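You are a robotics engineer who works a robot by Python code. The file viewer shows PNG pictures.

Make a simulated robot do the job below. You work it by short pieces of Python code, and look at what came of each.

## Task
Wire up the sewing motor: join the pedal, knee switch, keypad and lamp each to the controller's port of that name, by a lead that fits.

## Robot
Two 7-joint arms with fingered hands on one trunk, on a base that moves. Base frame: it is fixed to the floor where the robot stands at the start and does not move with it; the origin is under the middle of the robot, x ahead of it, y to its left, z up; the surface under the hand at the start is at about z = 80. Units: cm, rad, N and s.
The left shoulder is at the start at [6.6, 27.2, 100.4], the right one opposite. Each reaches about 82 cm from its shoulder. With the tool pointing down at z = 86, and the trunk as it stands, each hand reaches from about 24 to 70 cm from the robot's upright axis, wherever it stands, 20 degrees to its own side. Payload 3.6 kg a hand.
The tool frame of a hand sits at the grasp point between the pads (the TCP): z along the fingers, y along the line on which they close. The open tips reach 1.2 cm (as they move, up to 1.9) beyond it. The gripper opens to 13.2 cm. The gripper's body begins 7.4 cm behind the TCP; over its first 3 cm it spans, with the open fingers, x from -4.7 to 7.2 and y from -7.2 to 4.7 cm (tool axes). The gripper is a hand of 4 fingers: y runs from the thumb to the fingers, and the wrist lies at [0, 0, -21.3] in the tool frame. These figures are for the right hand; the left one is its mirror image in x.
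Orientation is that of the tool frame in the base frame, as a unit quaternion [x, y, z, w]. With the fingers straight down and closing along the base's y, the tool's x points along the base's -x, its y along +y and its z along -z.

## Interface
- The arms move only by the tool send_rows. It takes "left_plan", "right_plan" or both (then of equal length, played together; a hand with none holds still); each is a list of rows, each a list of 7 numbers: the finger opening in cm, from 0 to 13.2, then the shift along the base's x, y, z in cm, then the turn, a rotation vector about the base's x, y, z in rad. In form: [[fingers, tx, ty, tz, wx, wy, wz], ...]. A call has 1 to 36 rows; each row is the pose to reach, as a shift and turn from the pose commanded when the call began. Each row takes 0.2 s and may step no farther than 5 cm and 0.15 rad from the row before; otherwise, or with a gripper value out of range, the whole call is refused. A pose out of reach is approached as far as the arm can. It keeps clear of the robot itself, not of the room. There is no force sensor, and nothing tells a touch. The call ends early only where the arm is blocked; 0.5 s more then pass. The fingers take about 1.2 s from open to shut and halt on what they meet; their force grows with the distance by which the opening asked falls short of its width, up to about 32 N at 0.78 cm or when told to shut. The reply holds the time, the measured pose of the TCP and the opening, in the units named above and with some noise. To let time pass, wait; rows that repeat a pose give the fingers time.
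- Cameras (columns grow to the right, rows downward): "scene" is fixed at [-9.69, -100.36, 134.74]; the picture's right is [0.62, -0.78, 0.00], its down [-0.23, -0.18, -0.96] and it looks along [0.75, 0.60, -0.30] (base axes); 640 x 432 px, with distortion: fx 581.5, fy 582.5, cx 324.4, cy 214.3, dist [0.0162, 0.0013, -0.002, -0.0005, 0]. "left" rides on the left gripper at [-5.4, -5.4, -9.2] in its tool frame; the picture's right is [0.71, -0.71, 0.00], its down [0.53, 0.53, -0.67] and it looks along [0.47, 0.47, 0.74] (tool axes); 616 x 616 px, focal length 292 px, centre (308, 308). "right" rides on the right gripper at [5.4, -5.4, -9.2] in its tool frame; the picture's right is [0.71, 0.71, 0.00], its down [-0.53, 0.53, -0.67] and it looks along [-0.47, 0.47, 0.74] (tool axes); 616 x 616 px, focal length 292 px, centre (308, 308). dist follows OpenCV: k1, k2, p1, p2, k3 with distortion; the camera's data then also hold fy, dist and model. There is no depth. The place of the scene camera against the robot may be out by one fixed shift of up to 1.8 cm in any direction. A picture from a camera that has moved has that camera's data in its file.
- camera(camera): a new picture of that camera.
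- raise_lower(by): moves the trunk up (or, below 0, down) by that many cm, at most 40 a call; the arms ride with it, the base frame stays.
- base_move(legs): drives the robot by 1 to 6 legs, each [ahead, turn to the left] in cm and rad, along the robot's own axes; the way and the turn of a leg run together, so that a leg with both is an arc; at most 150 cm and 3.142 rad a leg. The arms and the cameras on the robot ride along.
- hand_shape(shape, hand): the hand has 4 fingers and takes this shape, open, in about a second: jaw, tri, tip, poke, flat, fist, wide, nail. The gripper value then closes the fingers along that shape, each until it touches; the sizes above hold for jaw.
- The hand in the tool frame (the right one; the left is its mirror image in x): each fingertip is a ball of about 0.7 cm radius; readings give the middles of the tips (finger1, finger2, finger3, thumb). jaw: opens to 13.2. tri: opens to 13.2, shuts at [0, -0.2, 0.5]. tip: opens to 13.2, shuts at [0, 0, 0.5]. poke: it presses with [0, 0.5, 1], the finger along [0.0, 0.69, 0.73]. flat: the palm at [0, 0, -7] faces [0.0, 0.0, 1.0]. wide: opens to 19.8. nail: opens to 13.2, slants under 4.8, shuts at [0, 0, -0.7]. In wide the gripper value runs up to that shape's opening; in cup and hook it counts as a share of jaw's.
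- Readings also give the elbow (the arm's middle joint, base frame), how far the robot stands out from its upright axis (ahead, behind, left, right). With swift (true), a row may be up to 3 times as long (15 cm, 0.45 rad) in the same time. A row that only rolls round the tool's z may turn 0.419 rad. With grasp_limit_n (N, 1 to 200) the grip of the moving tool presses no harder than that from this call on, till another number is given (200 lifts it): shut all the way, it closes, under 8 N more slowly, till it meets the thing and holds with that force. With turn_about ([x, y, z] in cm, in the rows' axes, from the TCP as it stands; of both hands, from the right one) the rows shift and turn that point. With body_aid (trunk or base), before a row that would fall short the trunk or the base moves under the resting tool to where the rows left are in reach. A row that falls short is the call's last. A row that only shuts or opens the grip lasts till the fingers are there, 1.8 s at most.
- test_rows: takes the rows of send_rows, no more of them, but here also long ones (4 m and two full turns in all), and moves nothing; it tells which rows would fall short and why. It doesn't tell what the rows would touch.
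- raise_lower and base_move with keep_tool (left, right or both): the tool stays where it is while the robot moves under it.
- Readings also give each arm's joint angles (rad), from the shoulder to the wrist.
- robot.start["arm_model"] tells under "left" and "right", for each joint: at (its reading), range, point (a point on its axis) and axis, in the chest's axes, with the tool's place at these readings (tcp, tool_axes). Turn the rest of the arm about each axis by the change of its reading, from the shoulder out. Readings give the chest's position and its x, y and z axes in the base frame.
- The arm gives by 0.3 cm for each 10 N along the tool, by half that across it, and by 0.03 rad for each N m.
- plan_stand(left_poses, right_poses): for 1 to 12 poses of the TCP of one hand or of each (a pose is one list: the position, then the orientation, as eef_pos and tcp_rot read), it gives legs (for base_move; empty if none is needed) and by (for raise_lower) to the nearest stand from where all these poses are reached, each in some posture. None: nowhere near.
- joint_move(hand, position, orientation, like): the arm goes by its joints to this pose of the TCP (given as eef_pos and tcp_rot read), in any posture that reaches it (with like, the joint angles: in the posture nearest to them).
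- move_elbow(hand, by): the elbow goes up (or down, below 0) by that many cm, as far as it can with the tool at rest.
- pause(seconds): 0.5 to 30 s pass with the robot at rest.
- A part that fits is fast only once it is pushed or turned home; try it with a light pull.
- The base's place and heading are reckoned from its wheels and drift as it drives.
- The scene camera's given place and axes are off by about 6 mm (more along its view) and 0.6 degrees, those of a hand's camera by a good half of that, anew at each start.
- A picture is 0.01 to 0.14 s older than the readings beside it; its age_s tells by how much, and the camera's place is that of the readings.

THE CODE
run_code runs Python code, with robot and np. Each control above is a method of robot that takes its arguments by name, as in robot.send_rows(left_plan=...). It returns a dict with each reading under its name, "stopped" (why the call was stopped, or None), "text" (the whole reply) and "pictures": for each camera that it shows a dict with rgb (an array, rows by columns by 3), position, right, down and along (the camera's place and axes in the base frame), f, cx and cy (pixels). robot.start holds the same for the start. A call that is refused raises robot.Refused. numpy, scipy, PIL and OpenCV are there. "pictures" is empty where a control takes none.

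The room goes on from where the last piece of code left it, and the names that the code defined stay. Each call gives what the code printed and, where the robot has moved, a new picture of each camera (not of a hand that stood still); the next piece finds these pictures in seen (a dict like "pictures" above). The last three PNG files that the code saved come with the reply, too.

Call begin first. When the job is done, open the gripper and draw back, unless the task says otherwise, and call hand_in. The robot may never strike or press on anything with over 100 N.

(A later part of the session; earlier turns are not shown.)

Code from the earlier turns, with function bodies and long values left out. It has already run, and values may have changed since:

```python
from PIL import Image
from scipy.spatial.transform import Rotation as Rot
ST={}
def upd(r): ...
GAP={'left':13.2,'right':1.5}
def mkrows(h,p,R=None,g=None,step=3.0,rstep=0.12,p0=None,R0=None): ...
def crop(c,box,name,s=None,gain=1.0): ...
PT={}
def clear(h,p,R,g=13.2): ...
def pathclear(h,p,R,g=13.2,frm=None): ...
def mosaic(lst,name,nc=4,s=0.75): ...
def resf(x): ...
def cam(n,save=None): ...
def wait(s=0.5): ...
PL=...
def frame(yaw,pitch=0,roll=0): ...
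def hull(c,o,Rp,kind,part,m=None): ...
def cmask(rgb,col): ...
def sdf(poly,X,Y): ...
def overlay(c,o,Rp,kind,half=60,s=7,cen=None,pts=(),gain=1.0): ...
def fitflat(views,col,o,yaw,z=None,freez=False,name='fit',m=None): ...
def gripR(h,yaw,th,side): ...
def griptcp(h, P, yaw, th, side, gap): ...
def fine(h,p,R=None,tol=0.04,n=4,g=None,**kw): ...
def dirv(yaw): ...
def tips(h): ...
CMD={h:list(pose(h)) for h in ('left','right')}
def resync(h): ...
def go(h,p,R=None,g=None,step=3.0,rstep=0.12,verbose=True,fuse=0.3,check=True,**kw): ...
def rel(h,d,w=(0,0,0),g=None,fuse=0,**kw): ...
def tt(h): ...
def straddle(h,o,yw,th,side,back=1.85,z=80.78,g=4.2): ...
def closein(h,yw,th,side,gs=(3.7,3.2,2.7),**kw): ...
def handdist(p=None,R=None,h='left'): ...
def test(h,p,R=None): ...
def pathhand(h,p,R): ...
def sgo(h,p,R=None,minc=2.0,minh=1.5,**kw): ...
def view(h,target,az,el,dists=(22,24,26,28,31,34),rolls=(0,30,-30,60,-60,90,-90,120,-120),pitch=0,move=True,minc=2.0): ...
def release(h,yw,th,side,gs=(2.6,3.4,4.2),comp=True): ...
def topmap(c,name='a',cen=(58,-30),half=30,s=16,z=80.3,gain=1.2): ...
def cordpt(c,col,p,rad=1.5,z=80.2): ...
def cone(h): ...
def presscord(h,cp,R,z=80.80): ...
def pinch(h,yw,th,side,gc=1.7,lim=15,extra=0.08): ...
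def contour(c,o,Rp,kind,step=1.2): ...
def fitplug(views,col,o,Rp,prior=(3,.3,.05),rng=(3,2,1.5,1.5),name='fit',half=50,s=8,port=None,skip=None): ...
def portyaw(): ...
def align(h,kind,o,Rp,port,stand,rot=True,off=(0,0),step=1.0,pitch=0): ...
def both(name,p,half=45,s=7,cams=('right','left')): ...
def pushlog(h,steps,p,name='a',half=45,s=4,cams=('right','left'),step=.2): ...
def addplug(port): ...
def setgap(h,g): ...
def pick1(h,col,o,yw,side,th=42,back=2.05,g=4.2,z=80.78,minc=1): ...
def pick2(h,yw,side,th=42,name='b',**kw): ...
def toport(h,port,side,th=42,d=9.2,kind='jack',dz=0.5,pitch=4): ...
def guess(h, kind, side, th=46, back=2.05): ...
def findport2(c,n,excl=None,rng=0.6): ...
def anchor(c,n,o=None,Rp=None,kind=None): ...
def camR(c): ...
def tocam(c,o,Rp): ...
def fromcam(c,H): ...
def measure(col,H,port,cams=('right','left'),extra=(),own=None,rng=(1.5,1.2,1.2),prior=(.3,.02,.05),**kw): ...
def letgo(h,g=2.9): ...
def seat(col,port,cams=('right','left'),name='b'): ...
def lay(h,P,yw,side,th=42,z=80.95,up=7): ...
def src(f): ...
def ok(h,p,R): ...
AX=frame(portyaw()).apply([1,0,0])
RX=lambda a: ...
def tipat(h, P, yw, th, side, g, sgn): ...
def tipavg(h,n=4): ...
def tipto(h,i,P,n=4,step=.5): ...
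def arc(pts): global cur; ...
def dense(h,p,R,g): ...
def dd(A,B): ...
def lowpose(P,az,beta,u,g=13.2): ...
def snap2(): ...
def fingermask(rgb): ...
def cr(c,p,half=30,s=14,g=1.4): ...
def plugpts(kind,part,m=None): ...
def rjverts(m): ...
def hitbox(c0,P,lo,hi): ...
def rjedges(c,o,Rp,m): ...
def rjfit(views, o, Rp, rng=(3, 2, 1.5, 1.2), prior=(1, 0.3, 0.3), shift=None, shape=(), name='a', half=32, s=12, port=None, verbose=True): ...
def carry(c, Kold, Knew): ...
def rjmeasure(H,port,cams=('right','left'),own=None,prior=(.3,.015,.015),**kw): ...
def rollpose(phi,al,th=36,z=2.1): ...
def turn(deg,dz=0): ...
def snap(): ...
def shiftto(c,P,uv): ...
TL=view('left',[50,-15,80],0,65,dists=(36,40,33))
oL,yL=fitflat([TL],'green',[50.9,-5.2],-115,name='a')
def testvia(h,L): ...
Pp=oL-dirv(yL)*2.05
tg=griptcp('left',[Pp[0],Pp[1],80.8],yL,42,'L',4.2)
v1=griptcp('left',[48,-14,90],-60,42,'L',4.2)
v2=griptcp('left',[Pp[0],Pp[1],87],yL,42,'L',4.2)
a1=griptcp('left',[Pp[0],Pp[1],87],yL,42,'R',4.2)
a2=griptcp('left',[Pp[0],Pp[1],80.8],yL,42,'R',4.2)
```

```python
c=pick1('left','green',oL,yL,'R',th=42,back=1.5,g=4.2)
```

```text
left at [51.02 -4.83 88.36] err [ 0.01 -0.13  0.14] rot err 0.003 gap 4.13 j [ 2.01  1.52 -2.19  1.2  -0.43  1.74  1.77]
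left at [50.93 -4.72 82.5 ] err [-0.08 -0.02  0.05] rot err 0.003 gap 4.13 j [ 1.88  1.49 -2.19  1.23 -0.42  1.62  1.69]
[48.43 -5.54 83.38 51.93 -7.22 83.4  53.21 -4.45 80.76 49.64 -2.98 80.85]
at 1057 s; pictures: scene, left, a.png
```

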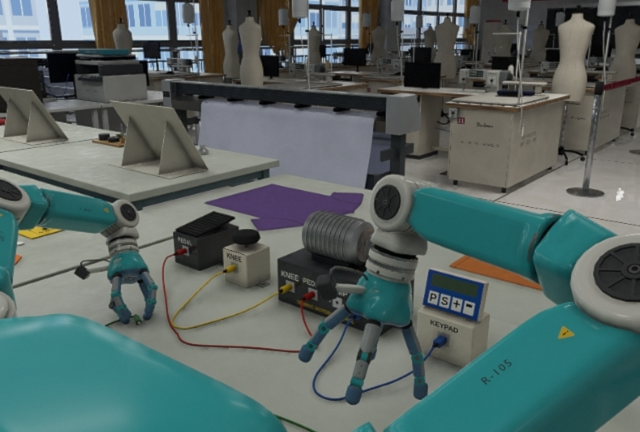

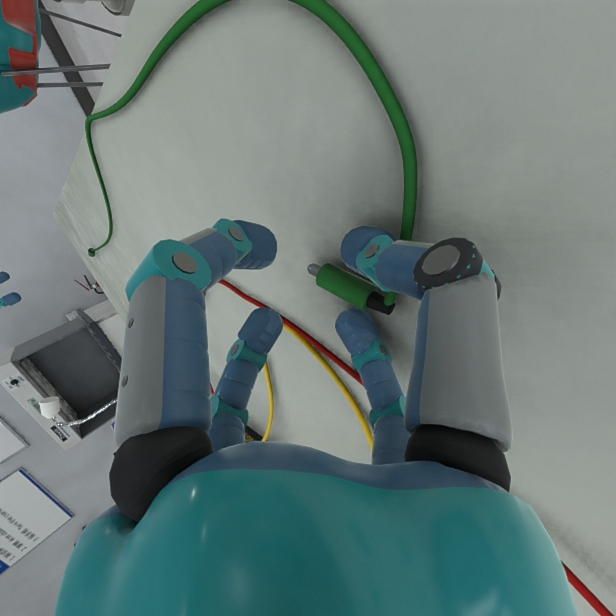

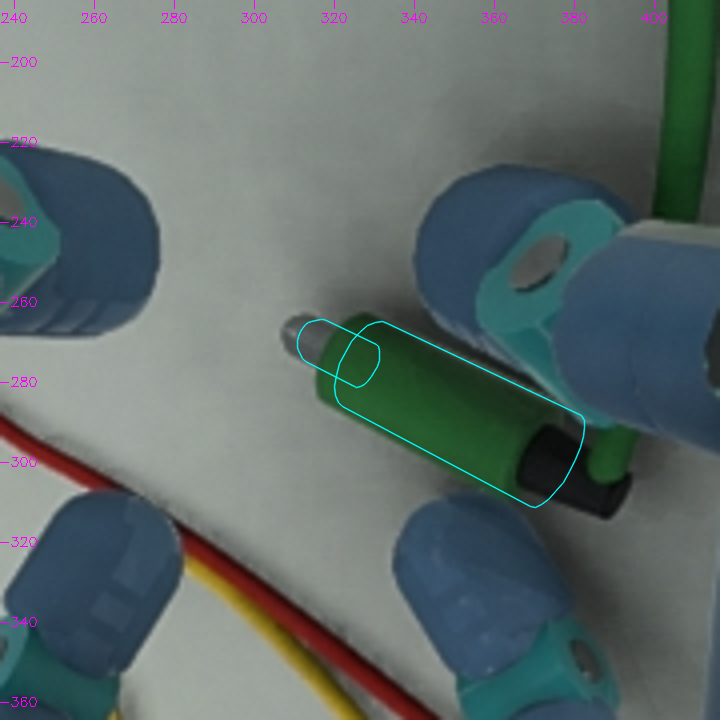

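```python
for L in (2.2,2.4,2.6):
    m=dict(PL['barrel']);m['L']=L
    o_,y_=fitflat([c],'green',oL[:2],yL,name=None,m=m)
    H_=hull(c,o_,frame(np.radians(y_)),'barrel','body',m)
    M=cmask(c['rgb'],'green')[250:320,305:385];Y,X=np.mgrid[250:320,305:385]
    print(L,np.abs((sdf(H_,X,Y)<0)*1.-M).sum())
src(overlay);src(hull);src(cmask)
```

```text
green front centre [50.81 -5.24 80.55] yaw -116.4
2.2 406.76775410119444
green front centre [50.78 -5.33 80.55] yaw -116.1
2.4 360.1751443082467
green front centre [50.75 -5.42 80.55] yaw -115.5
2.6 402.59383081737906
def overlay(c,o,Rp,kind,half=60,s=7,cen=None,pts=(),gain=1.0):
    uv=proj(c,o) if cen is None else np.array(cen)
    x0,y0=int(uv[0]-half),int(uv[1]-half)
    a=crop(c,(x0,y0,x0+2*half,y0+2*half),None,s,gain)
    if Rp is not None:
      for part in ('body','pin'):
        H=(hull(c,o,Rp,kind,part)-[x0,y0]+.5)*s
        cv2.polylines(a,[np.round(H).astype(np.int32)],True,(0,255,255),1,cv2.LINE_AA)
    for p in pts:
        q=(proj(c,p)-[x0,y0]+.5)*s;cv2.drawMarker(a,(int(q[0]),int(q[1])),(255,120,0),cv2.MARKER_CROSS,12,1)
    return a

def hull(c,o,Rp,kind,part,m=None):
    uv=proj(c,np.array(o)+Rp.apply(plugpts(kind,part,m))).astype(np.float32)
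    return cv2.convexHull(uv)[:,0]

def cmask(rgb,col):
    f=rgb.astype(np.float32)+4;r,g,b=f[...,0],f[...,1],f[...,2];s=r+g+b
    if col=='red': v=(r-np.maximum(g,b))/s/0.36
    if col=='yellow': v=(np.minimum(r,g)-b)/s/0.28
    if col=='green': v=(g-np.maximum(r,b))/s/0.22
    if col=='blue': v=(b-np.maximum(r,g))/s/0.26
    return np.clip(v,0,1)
at 1057 s; pictures: none, as the robot has not moved
```

```python
PL['barrel']['L']=2.4
pick2('left',yL,'R',gc=1.45)
```

```text
pre [-2.26 -0.03  0.49  0.03  2.16  0.52  1.96  0.08  0.39  0.11 -1.97  0.39] [82.67 82.62 80.79 80.68]
shut [-0.74 -0.08  0.81  0.04  0.62  0.84  1.59 -0.03  0.36  0.   -1.51  0.46] [81.71 81.65 80.95 80.92] 1.01
left at [51.28 -4.17 84.68] err [-0.04 -0.13 -0.04] rot err 0.007 gap 0.89 j [ 1.9   1.49 -2.16  1.18 -0.42  1.69  1.71]
[-0.64 -0.05  0.65 -0.04  0.38  0.85  1.26  0.    0.42 -0.01 -1.42  0.45]
at 1063 s; pictures: scene, left, b.png
```

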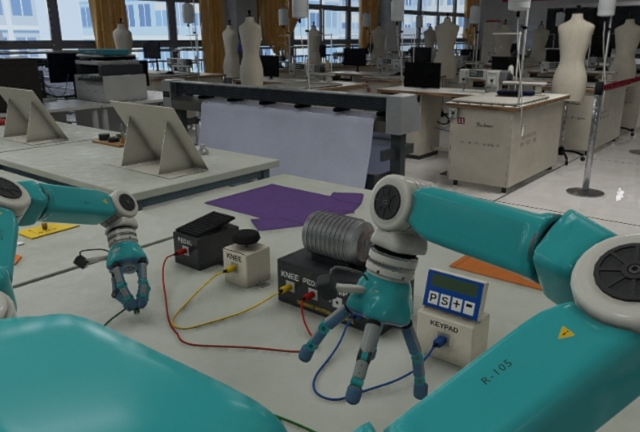

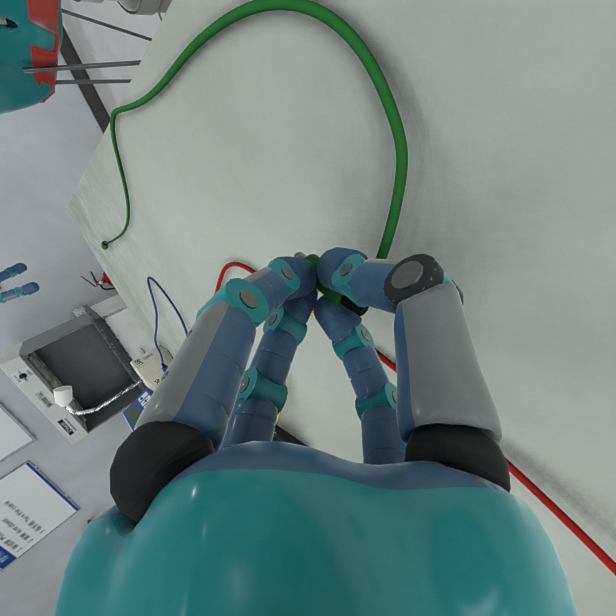

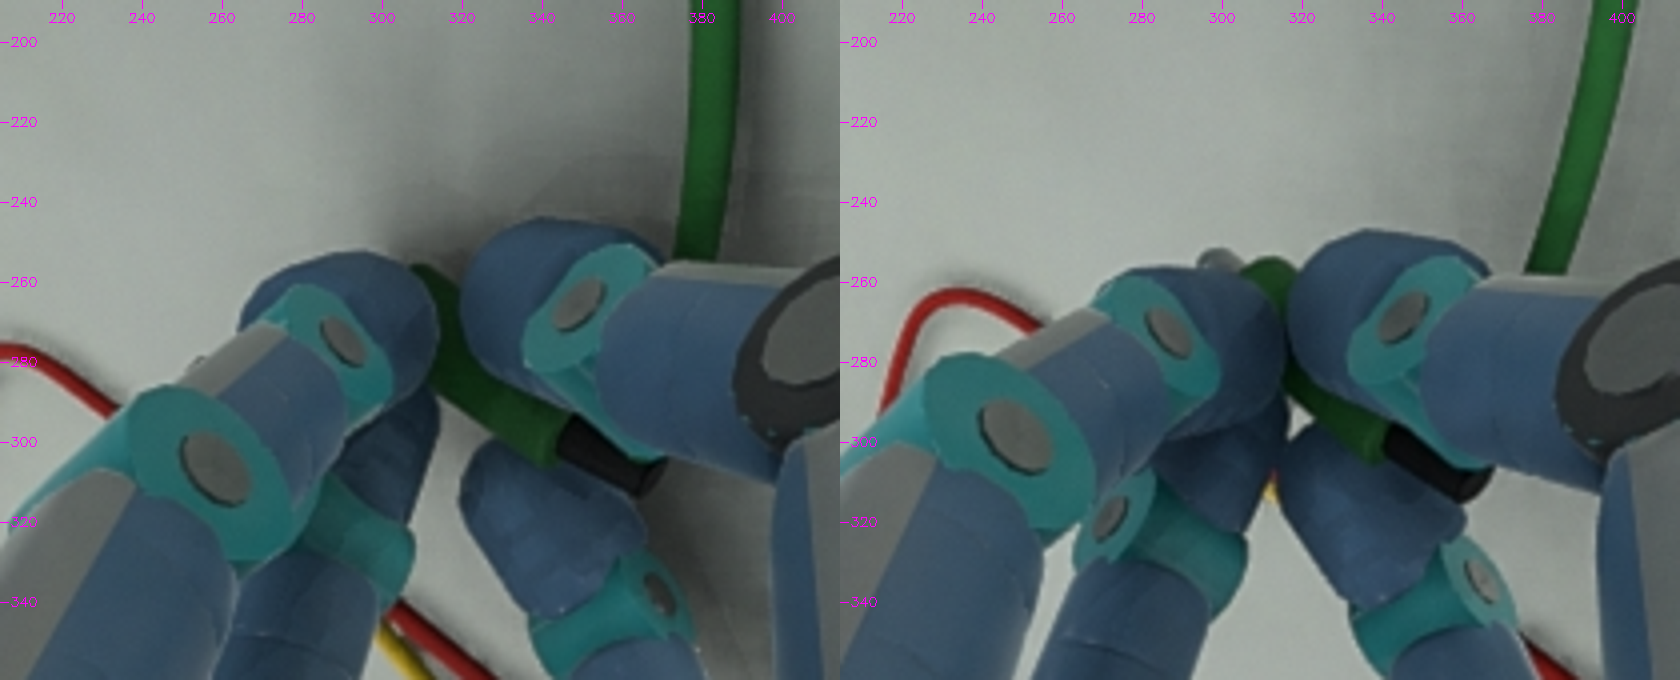

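```python
p,R=griptcp('left',[48.5,-8,82.6],-68,42,'R',1.3);print(test('left',p,R)[:60])
sgo('left',p,R,minc=.3,step=1.5,rstep=.07);print(tt('left'))
c=cam('left');mosaic([crop(c,(205,190,415,360),None,4)],'b',1,1)
```

```text
every row is in reach
left fingertips at the last pose, as n
left at [48.55 -8.47 83.55] err [-0.08 -0.15 -0.04] rot err 0.004 gap 0.9 j [ 2.03  2.   -2.13  1.89 -0.64  1.01  2.58]
[-0.62  0.07  0.73 -0.04  0.38  0.85  1.26  0.    0.42 -0.09 -1.45  0.43]
at 1066 s; pictures: scene, left, b.png
```

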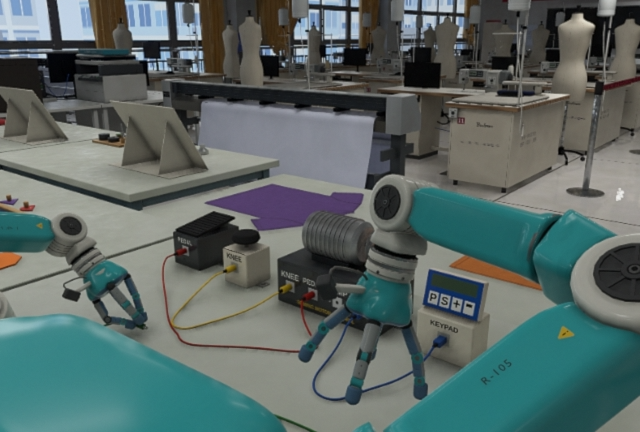

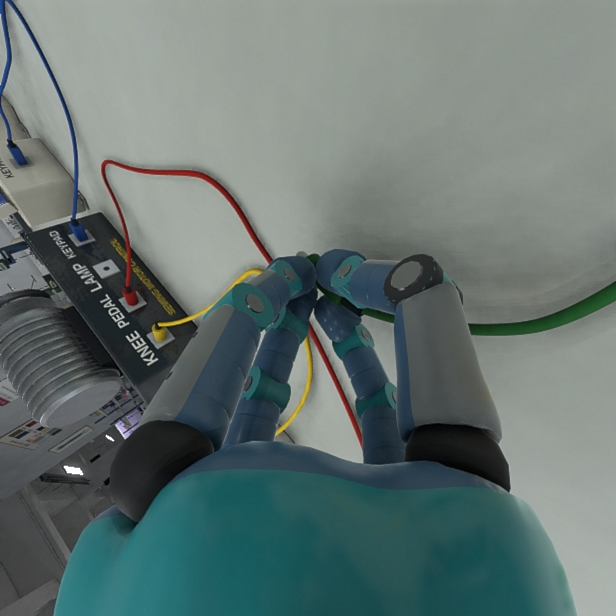

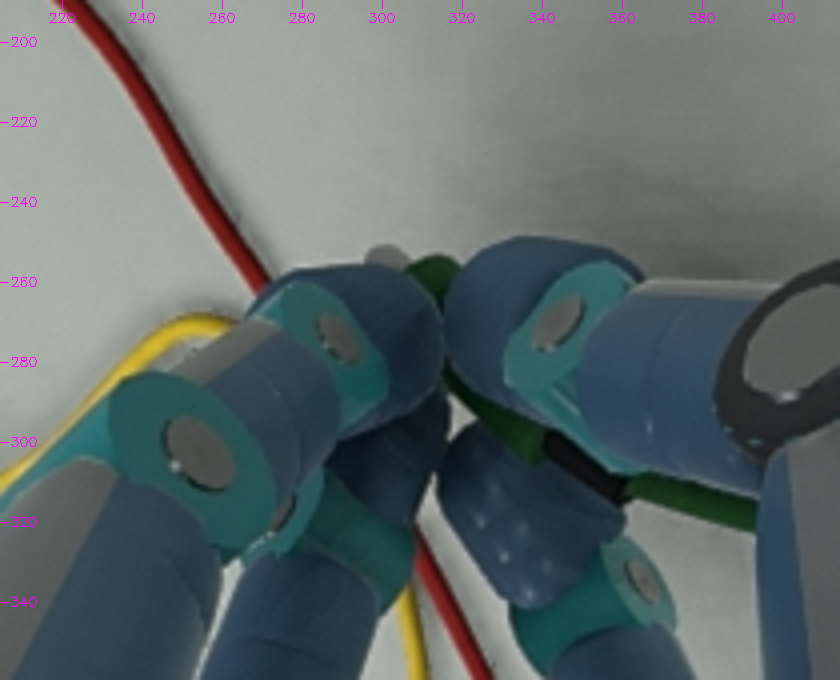

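```python
p,R=griptcp('left',[48.5,-8,81.05],-68,42,'R',1.3);go('left',p,R,step=.6,fuse=0);print(tips('left')[:,2])
release('left',-68,42,'R');c0=cam('left')
rel('left',[0,0,7],step=1.5);c1=cam('left')
mosaic([crop(c,(205,190,415,360),None,4) for c in (c0,c1)],'b',2,1)
```

```text
left at [48.64 -8.38 82.11] err [ 0.01 -0.06  0.07] rot err 0.006 gap 0.9 j [ 2.    1.99 -2.15  1.88 -0.62  0.97  2.53]
[81.9  81.68 81.2  81.19]
[-2.85  0.04  0.57  0.06  2.76  0.66  2.7   0.01  0.54 -0.02 -2.73  0.67]
left at [48.85 -8.81 89.56] err [-0.02  0.1  -0.04] rot err 0.003 gap 3.99 j [ 2.07  2.03 -1.97  1.87 -0.67  1.15  2.73]
at 1072 s; pictures: scene, left, b.png
```

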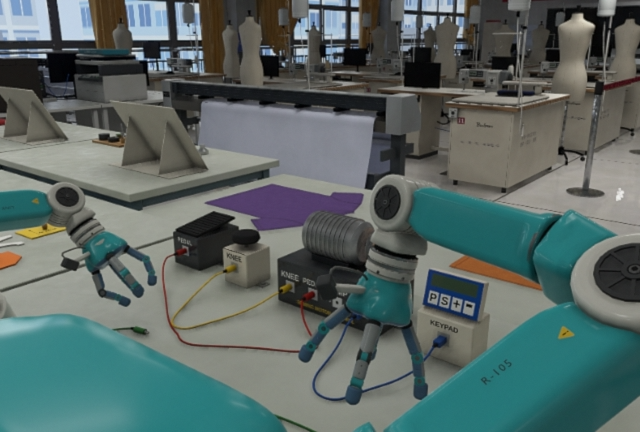

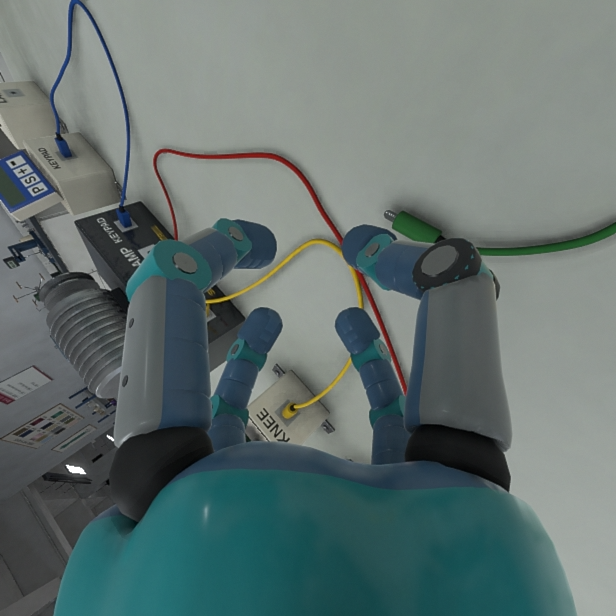

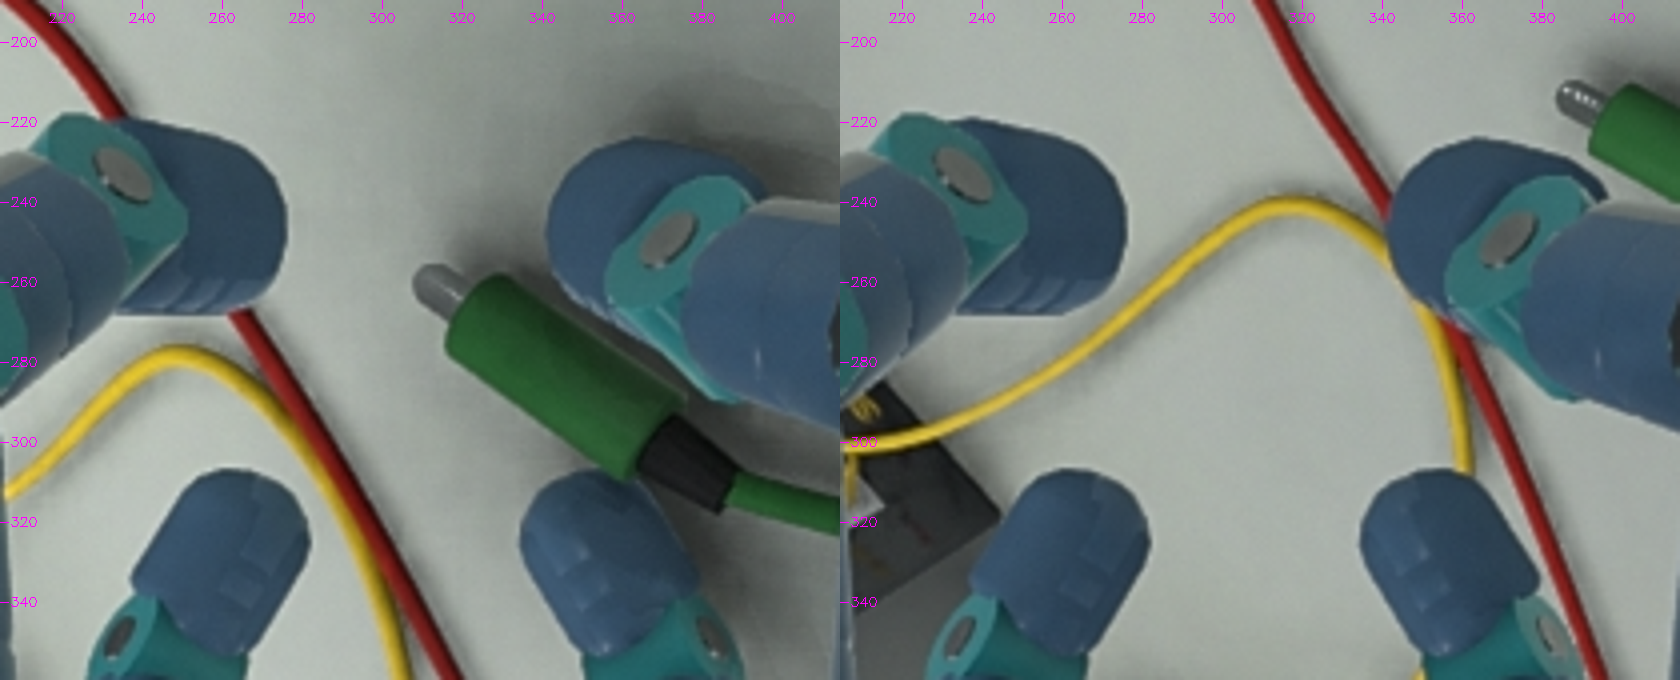

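```python
o1,y1=fitflat([c0],'green',[49.2,-9.6],-68,name=None)
o2,y2=fitflat([c1],'green',o1[:2],y1,name=None)
Pp=o1-dirv(y1)*1.9
c1_=griptcp('left',[Pp[0],Pp[1],87],y1,42,'L',4.2);c2_=griptcp('left',[Pp[0],Pp[1],80.8],y1,42,'L',4.2)
d=griptcp('left',PT['cLAMP']-AX*12.5+[0,0,.5],0,46,'L',1.6)
n,t=testvia('left',[c1_,c2_,c1_,d]);print(t[:200])
if 'every row' in t: c=pick1('left','green',o1,y1,'L',th=42,back=1.9,g=4.2)
```

```text
green front centre [49.19 -9.62 80.55] yaw -79.0
green front centre [49.28 -9.59 80.55] yaw -74.7
left hand would fall short: row 4, 5, 6, 7, 8, 9, 10, 11, 12, 13 (row 4: joint 2, 7 at its end (1 is at the shoulder); short by 0.2 cm and 0.157 rad; another posture of the arm reaches the last pose;
at 1072 s; pictures: scene
```

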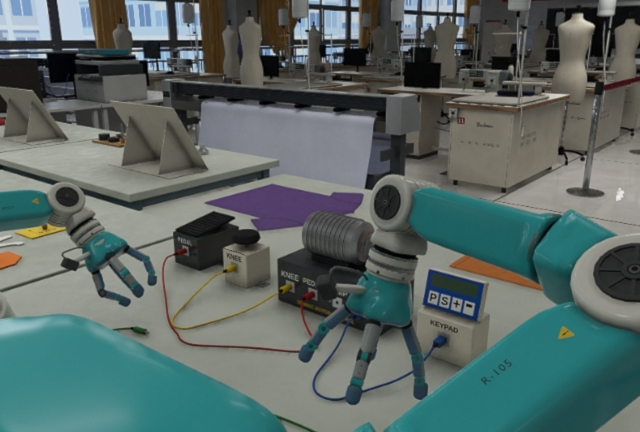

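```python
for via in 'TB':
    v=griptcp('left',[Pp[0],Pp[1],89],y1,42,via,4.2)
    n,t=testvia('left',[v,c1_,c2_,c1_,d]);print(via,t[:200].split('\n')[0],clear('left',*v,4.2))
```

```text
T left hand would fall short: row 4, 5, 6, 7, 8, 9, 10, 11, 12, 13, 14 (row 4: joint 2, 7 at its end (1 is at the shoulder); short by 0.3 cm and 0.105 rad; another posture of the arm reaches the last po 8.076342660537213
B left hand would fall short: row 12, 13, 14, 15 (row 12: joint 2, 7 at its end (1 is at the shoulder); short by 0.1 cm and 1.937 rad; another posture of the arm reaches the last pose; with body_aid the 8.076342660537213
at 1072 s; pictures: scene
```

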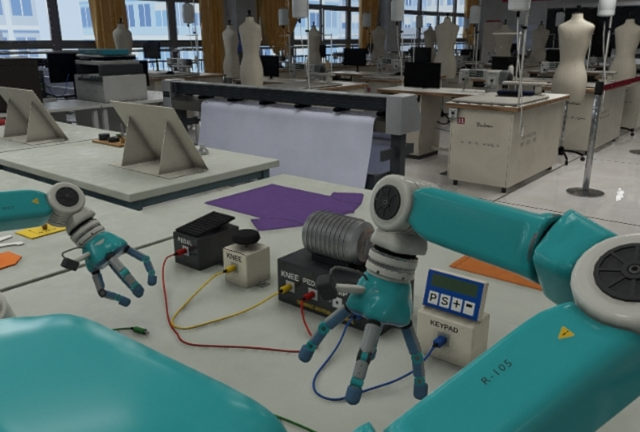

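```python
v=griptcp('left',[Pp[0],Pp[1],91],y1,42,'B',4.2)
print(pathclear('left',*v,4.2))
if sgo('left',*v):
    n,t=testvia('left',[c1_,c2_,c1_,d]);print(t[:200].split('\n')[0])
```

```text
6.959013419572505
left at [49.06 -8.85 92.65] err [ 0.02 -0.01 -0.02] rot err 0.007 gap 3.99 j [ 2.04  1.93 -1.88  1.72 -0.58  1.36  1.01]
every row is in reach
at 1075 s; pictures: scene, left
```

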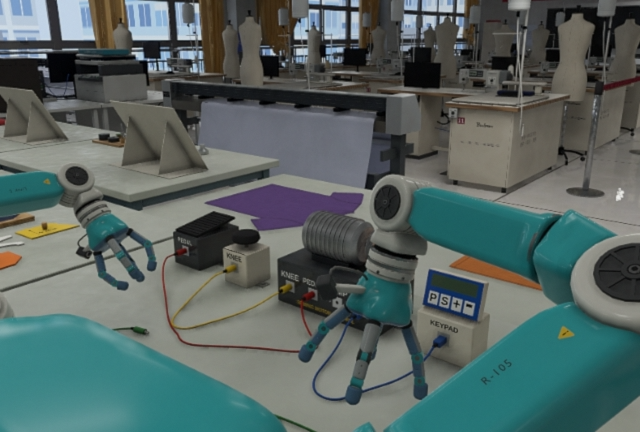

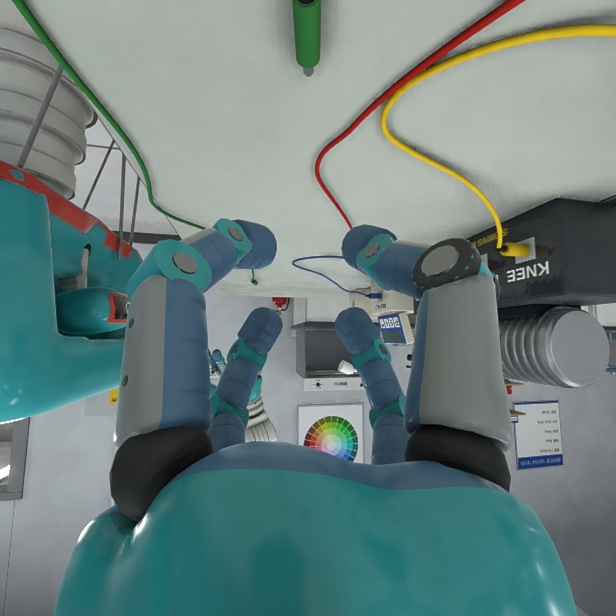

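```python
c=pick1('left','green',o1,y1,'L',th=42,back=1.9,g=4.2)
o3,y3=fitflat([c],'green',o1[:2],y1,name='b')
```

```text
left at [49.07 -8.84 88.12] err [ 0.03  0.   -0.1 ] rot err 0.007 gap 3.99 j [ 1.89  1.92 -1.86  1.76 -0.57  1.25 -0.64]
left at [49.19 -8.82 82.64] err [0.15 0.02 0.19] rot err 0.003 gap 3.99 j [ 1.77  1.89 -1.92  1.78 -0.54  1.11 -0.78]
[ 50.93  -7.33  80.85  47.05  -8.24  80.87  47.64 -10.92  83.51  51.45 -10.29  83.43]
green front centre [49.17 -9.65 80.55] yaw -77.3
at 1082 s; pictures: scene, left, a.png, b.png
```

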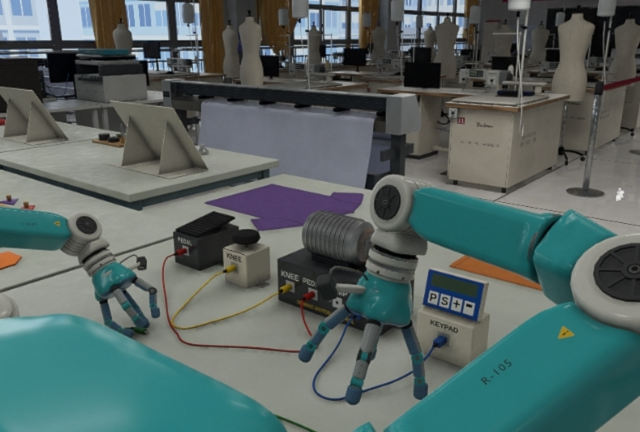

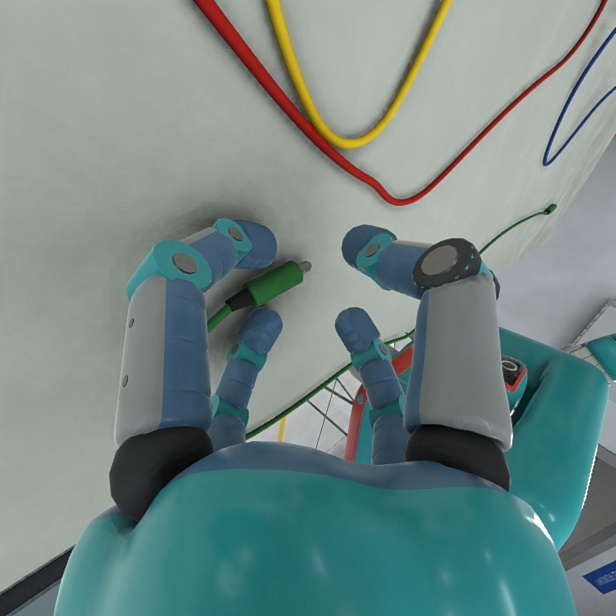

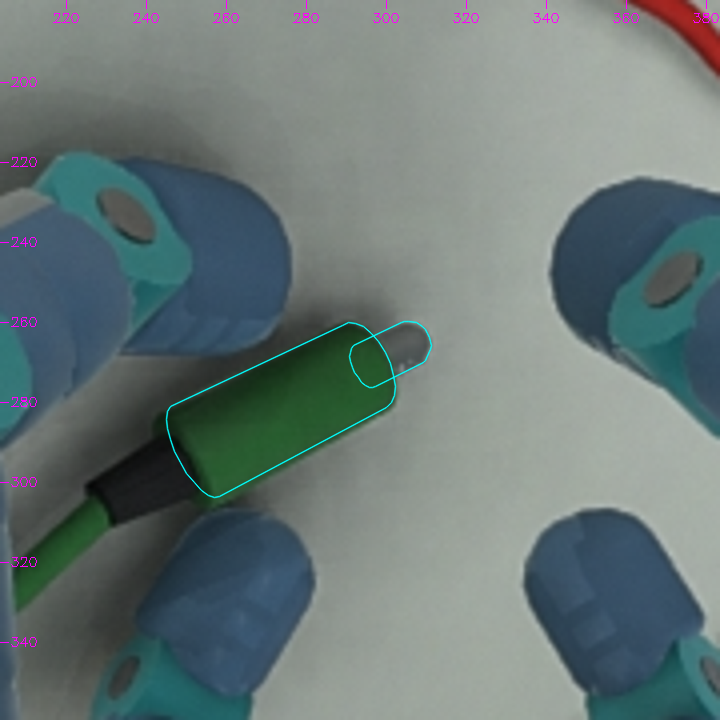

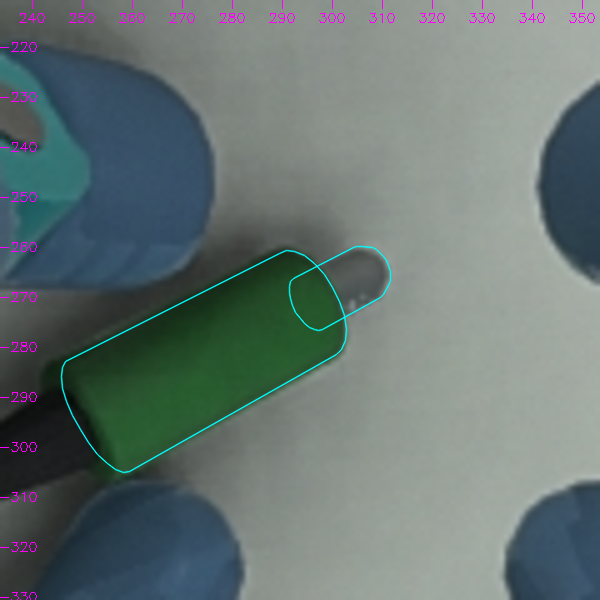

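```python
PL['barrel']['L']=2.55
def pinch2(h,yw,th,side,gc=1.5,lim=15,extra=0.15):
    _,zv,fv,lv=gripR(h,yw,th,side)
    for g in (3.7,3.2,2.7):
        if g<GAP[h]-.29: rel(h,-fv*(GAP[h]-g)/2/np.sqrt(2),g=g,verbose=False,grasp_limit_n=lim);wait(.5);print(g,tips(h)[:,2])
    rel(h,-fv*(GAP[h]-gc)/2/np.sqrt(2)-[0,0,extra],verbose=False);print('pre',tt(h),tips(h)[:,2])
    GAP[h]=0;upd(robot.send_rows(**{h+'_plan':[[0,0,0,0,0,0,0]]},grasp_limit_n=lim));wait(1)
    print('shut',tt(h),tips(h)[:,2],ST[h+'_finger_gap'])
rel('left',-dirv(y1)*.15+[-.1,0,-.2],verbose=False);print(tips('left').ravel())
pinch2('left',y1,42,'L');Cs=[cam('left')]
rel('left',[0,0,3],step=.8);print(tt('left'));Cs.append(cam('left'))
mosaic([crop(c,(205,190,415,360),None,4) for c in Cs],'b',2,1)
```

```text
[ 50.72  -7.24  80.72  46.93  -7.94  80.82  47.43 -10.83  83.38  51.24 -10.2   83.3 ]
3.7 [80.76 80.68 83.11 83.05]
3.2 [80.7  80.79 82.93 82.98]
2.7 [80.7  80.67 82.62 82.71]
pre [-1.81  0.    0.4  -0.03  1.77  0.36  2.01 -0.01  0.56 -0.01 -2.03  0.46] [80.71 80.72 82.38 82.47]
shut [-1.31 -0.01  0.31 -0.01  1.29  0.29  0.65  0.    0.31  0.03 -0.57  0.38] [80.83 80.83 81.75 81.67] 0.71
left at [48.64 -8.05 84.6 ] err [-0.14 -0.05  0.14] rot err 0.004 gap 0.73 j [ 1.78  1.92 -1.87  1.76 -0.55  1.17 -0.75]
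[-1.31 -0.01  0.31  0.    1.46  0.26  0.64  0.    0.49  0.03 -0.4   0.35]
at 1091 s; pictures: scene, left, b.png
```

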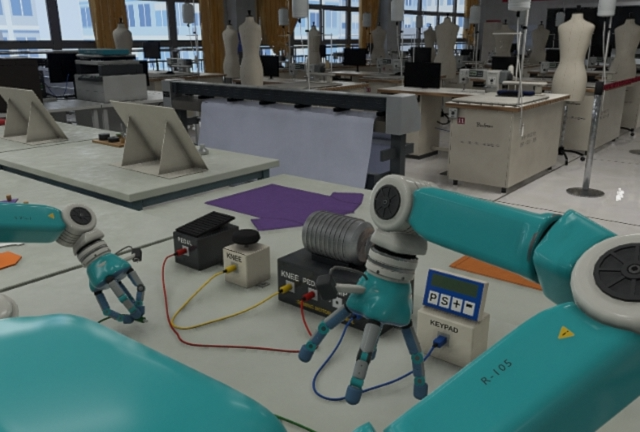

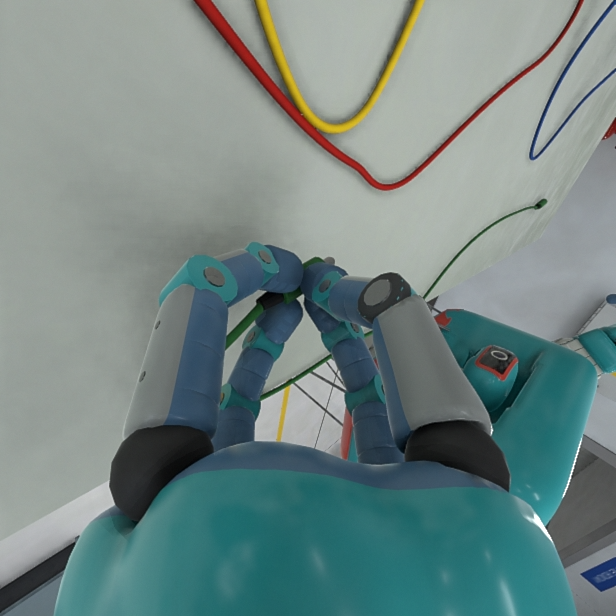

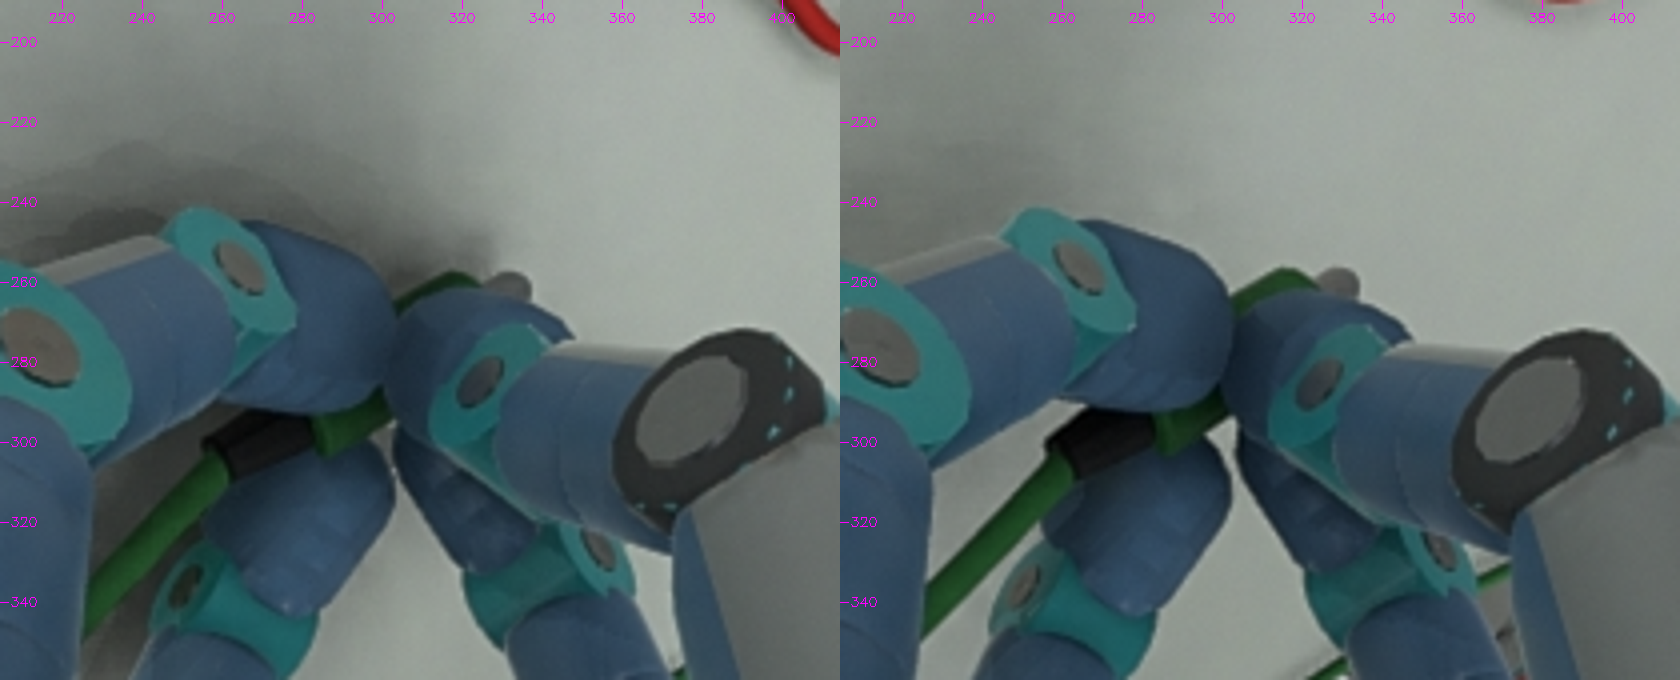

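```python
h='left'
p,R=griptcp('left',[61,-16,85.5],-45,44,'L',1.3)
sgo('left',p,R,step=2,rstep=.08,minc=1);print(tt('left'))
c=cam('right');topmap(c,'a',cen=(50,-45),half=35,s=12);None
```

```text
left at [ 61.3  -16.28  86.47] err [ 0.08 -0.06 -0.03] rot err 0.007 gap 0.73 j [ 1.87  1.7  -1.83  1.9  -0.95  0.61  0.26]
[-1.31 -0.01  0.31  0.    1.46  0.26  0.64  0.    0.49  0.03 -0.4   0.35]
at 1093 s; pictures: scene, left, a.png
```

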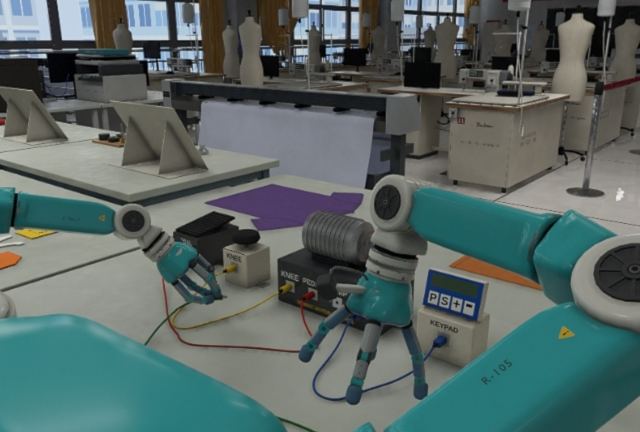

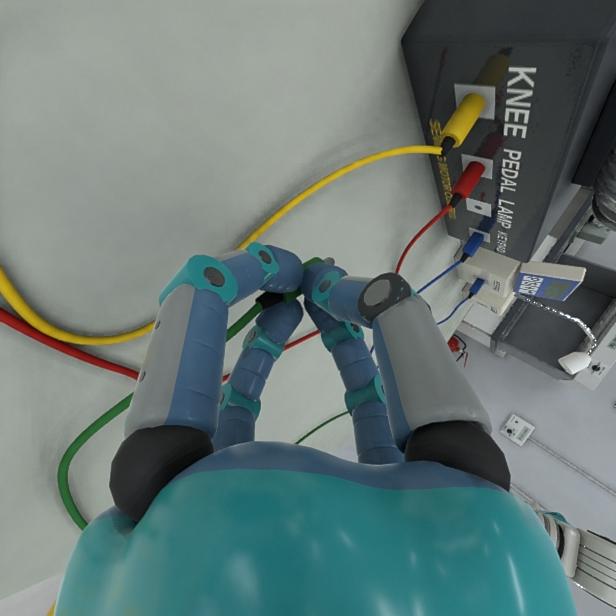

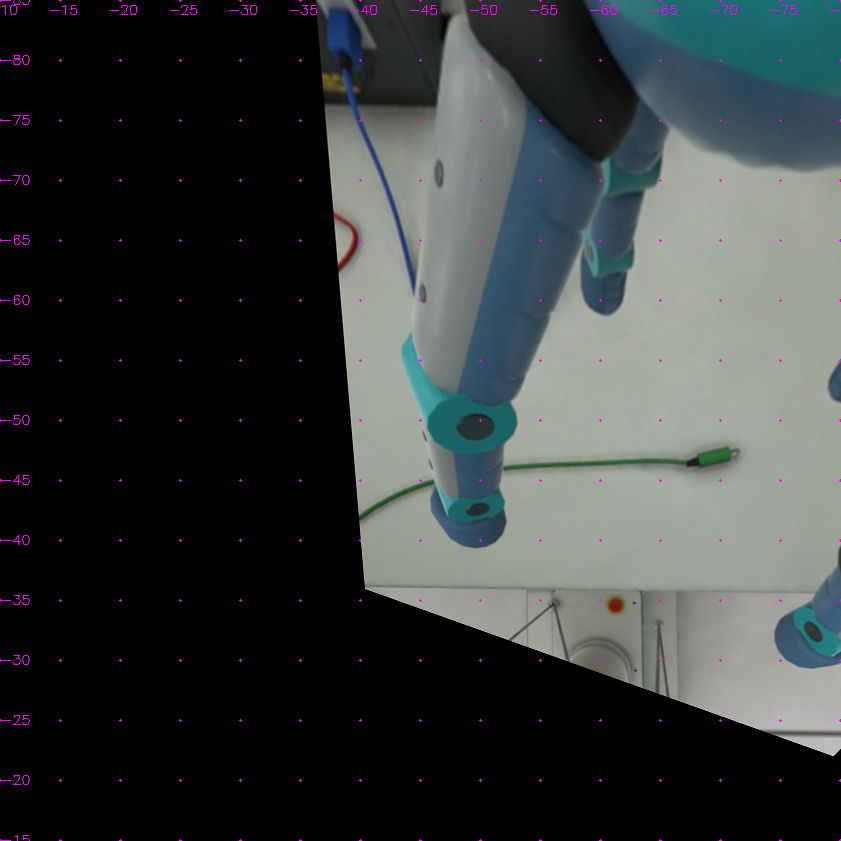

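```python
port='cLAMP'
toport('left',port,'L',d=11.5,pitch=4);print(tt('left'))
E1=view('right',PT[port]-AX*3.5,60,18,dists=(22,24,26,28,31,34),minc=1.5)
K1=cam('left')
```

```text
left at [ 64.73 -36.3   86.12] err [-0.17  0.08  0.09] rot err 0.005 gap 0.68 j [ 2.08  0.96 -1.83  2.05 -2.15  1.1   2.53]
[-1.31 -0.01  0.31  0.    1.46  0.26  0.64  0.    0.49  0.03 -0.4   0.35]
view 26 -60 [ 66.15 -48.25  88.58]
at 1100 s; pictures: scene, right, left
```

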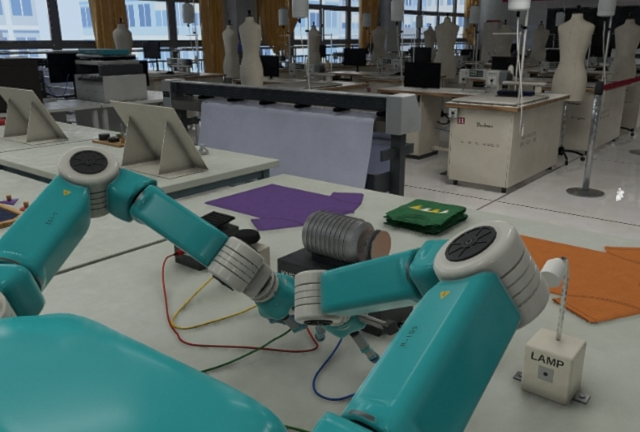

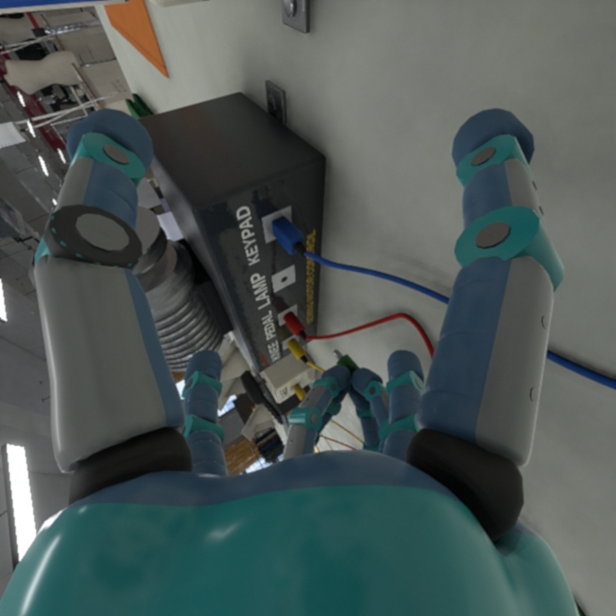

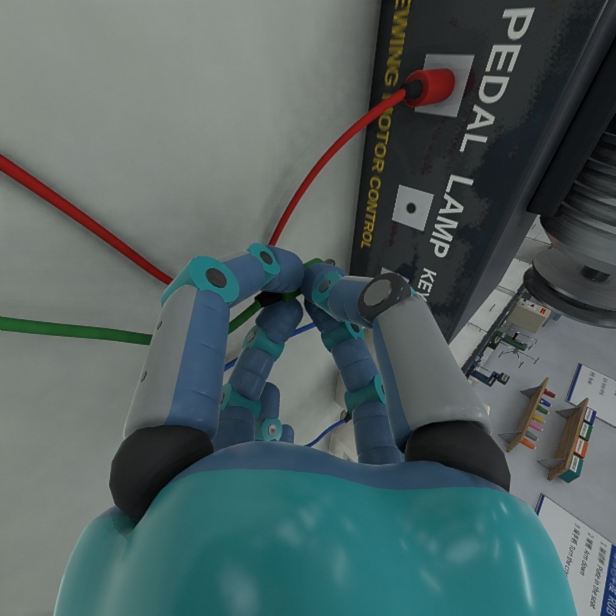

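```python
Ka=anchor(K1,port);Ea=anchor(E1,port)
o,Rp=guess('left','barrel','L',46,back=2.3);print(o,Rp.as_euler('ZYX',degrees=True))
mosaic([overlay(c,o,Rp,'barrel',half=40,s=9,gain=1.5) for c in (Ka,Ea)],'a',2,1)
```

```text
anchor left 0.97 [-0.02 -0.05  0.01]; anchor right 0.95 [-0.05  0.07  0.09]; [ 66.79 -36.37  84.82] [-0.53  0.05 -0.04]
at 1100 s; pictures: a.png
```

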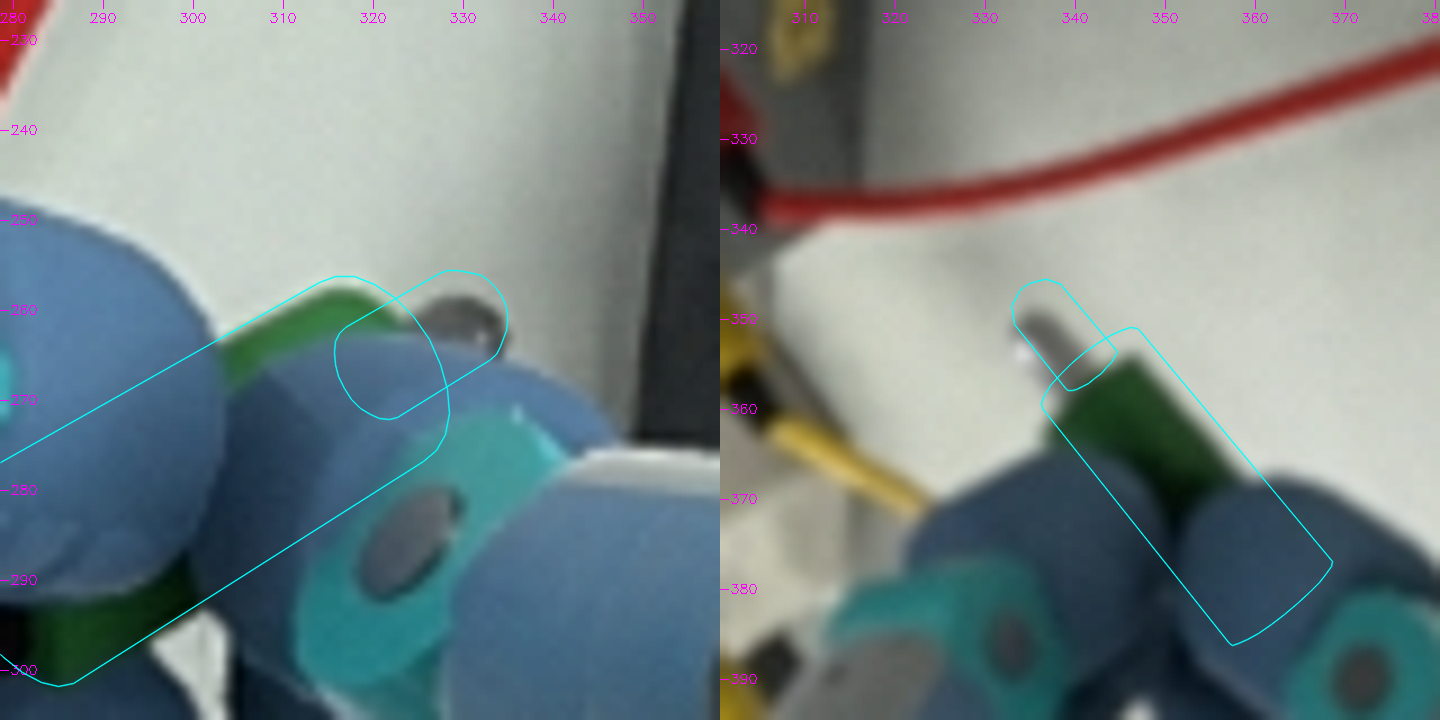

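```python
o,Rp=fitplug([Ka,Ea],'green',o+[-.25,0,.05],Rp,rng=(3,2,1.5,1.2),port=port,prior=(3,.15,.05),half=40,s=9)
```

```text
plug front [ 66.57 -36.31  84.97] tip [ 67.52 -36.34  85.01] yaw -1.3 pitch 2.0 roll -0.0 rms 0.42 [{'body': 24, 'pin': 16}, {'body': 19, 'pin': 23}]
tip - port [-8.52  0.13  0.56]
at 1100 s; pictures: fit.png
```

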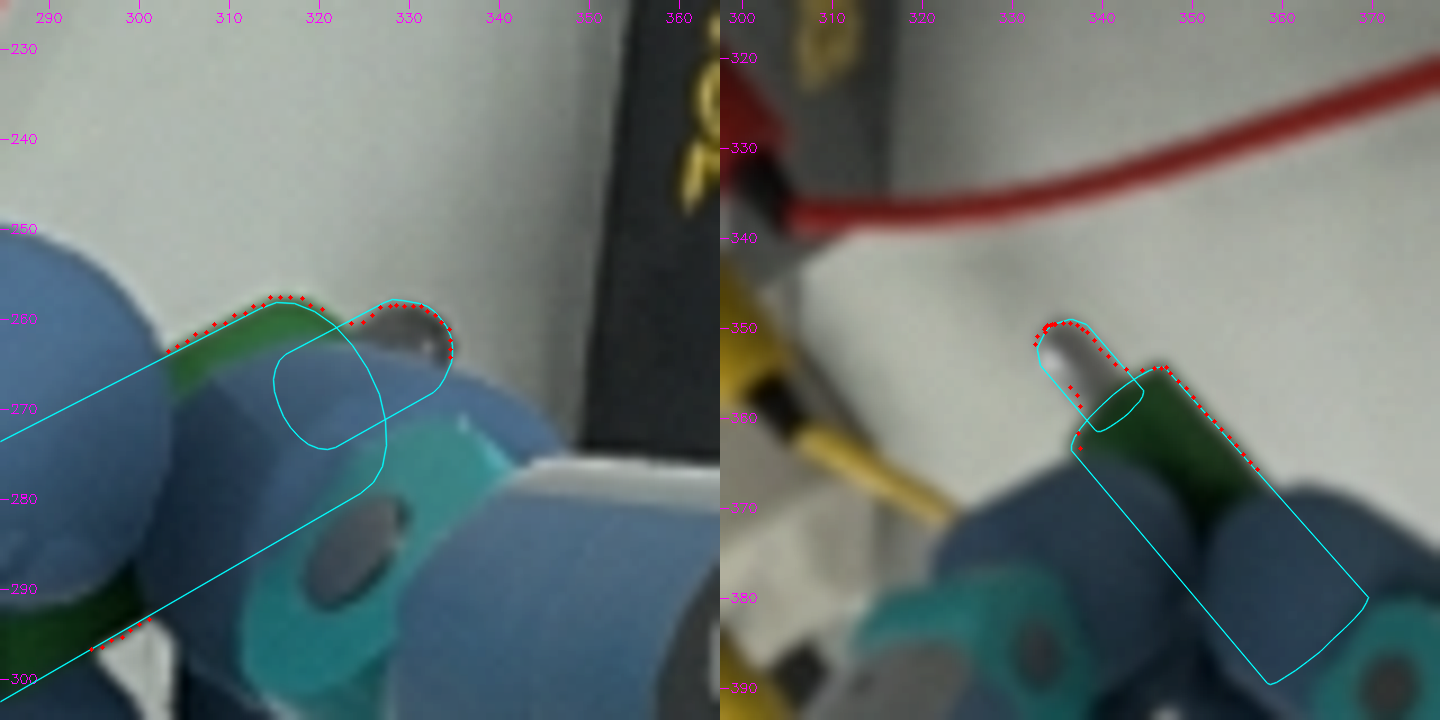

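```python
H=tocam(Ka,o,Rp)
o,Rp=align('left','barrel',o,Rp,port,0.9);wait(.5);print(tt('left'))
o,Rp,vs=measure('green',H,port,cams=('left','right'),own=K1,half=40,s=9)
```

```text
left at [ 72.43 -36.56  85.56] err [-0.08 -0.04 -0.03] rot err 0.003 gap 0.68 j [ 2.03  0.85 -1.82  1.7  -2.02  0.98  2.3 ]
[-1.31 -0.01  0.31  0.    1.46  0.26  0.64  0.    0.49  0.03 -0.4   0.35]
anchor left 0.91 [ 0.01  0.1  -0.09]; anchor right 0.95 [-0.06  0.08  0.09]; 
own camera alone: tip [-0.9   0.07 -0.04]
plug front [ 74.29 -36.46  84.33] tip [ 75.24 -36.47  84.33] yaw -0.7 pitch -0.4 roll 0.2 rms 0.39 [{'body': 24, 'pin': 17}, {'body': 8, 'pin': 11}]
tip - port [-0.8  -0.   -0.12]
in port frame: tip [-0.8  -0.01 -0.12] front [-1.75 -0.   -0.11]
at 1102 s; pictures: scene, left, fit.png, now.png
```

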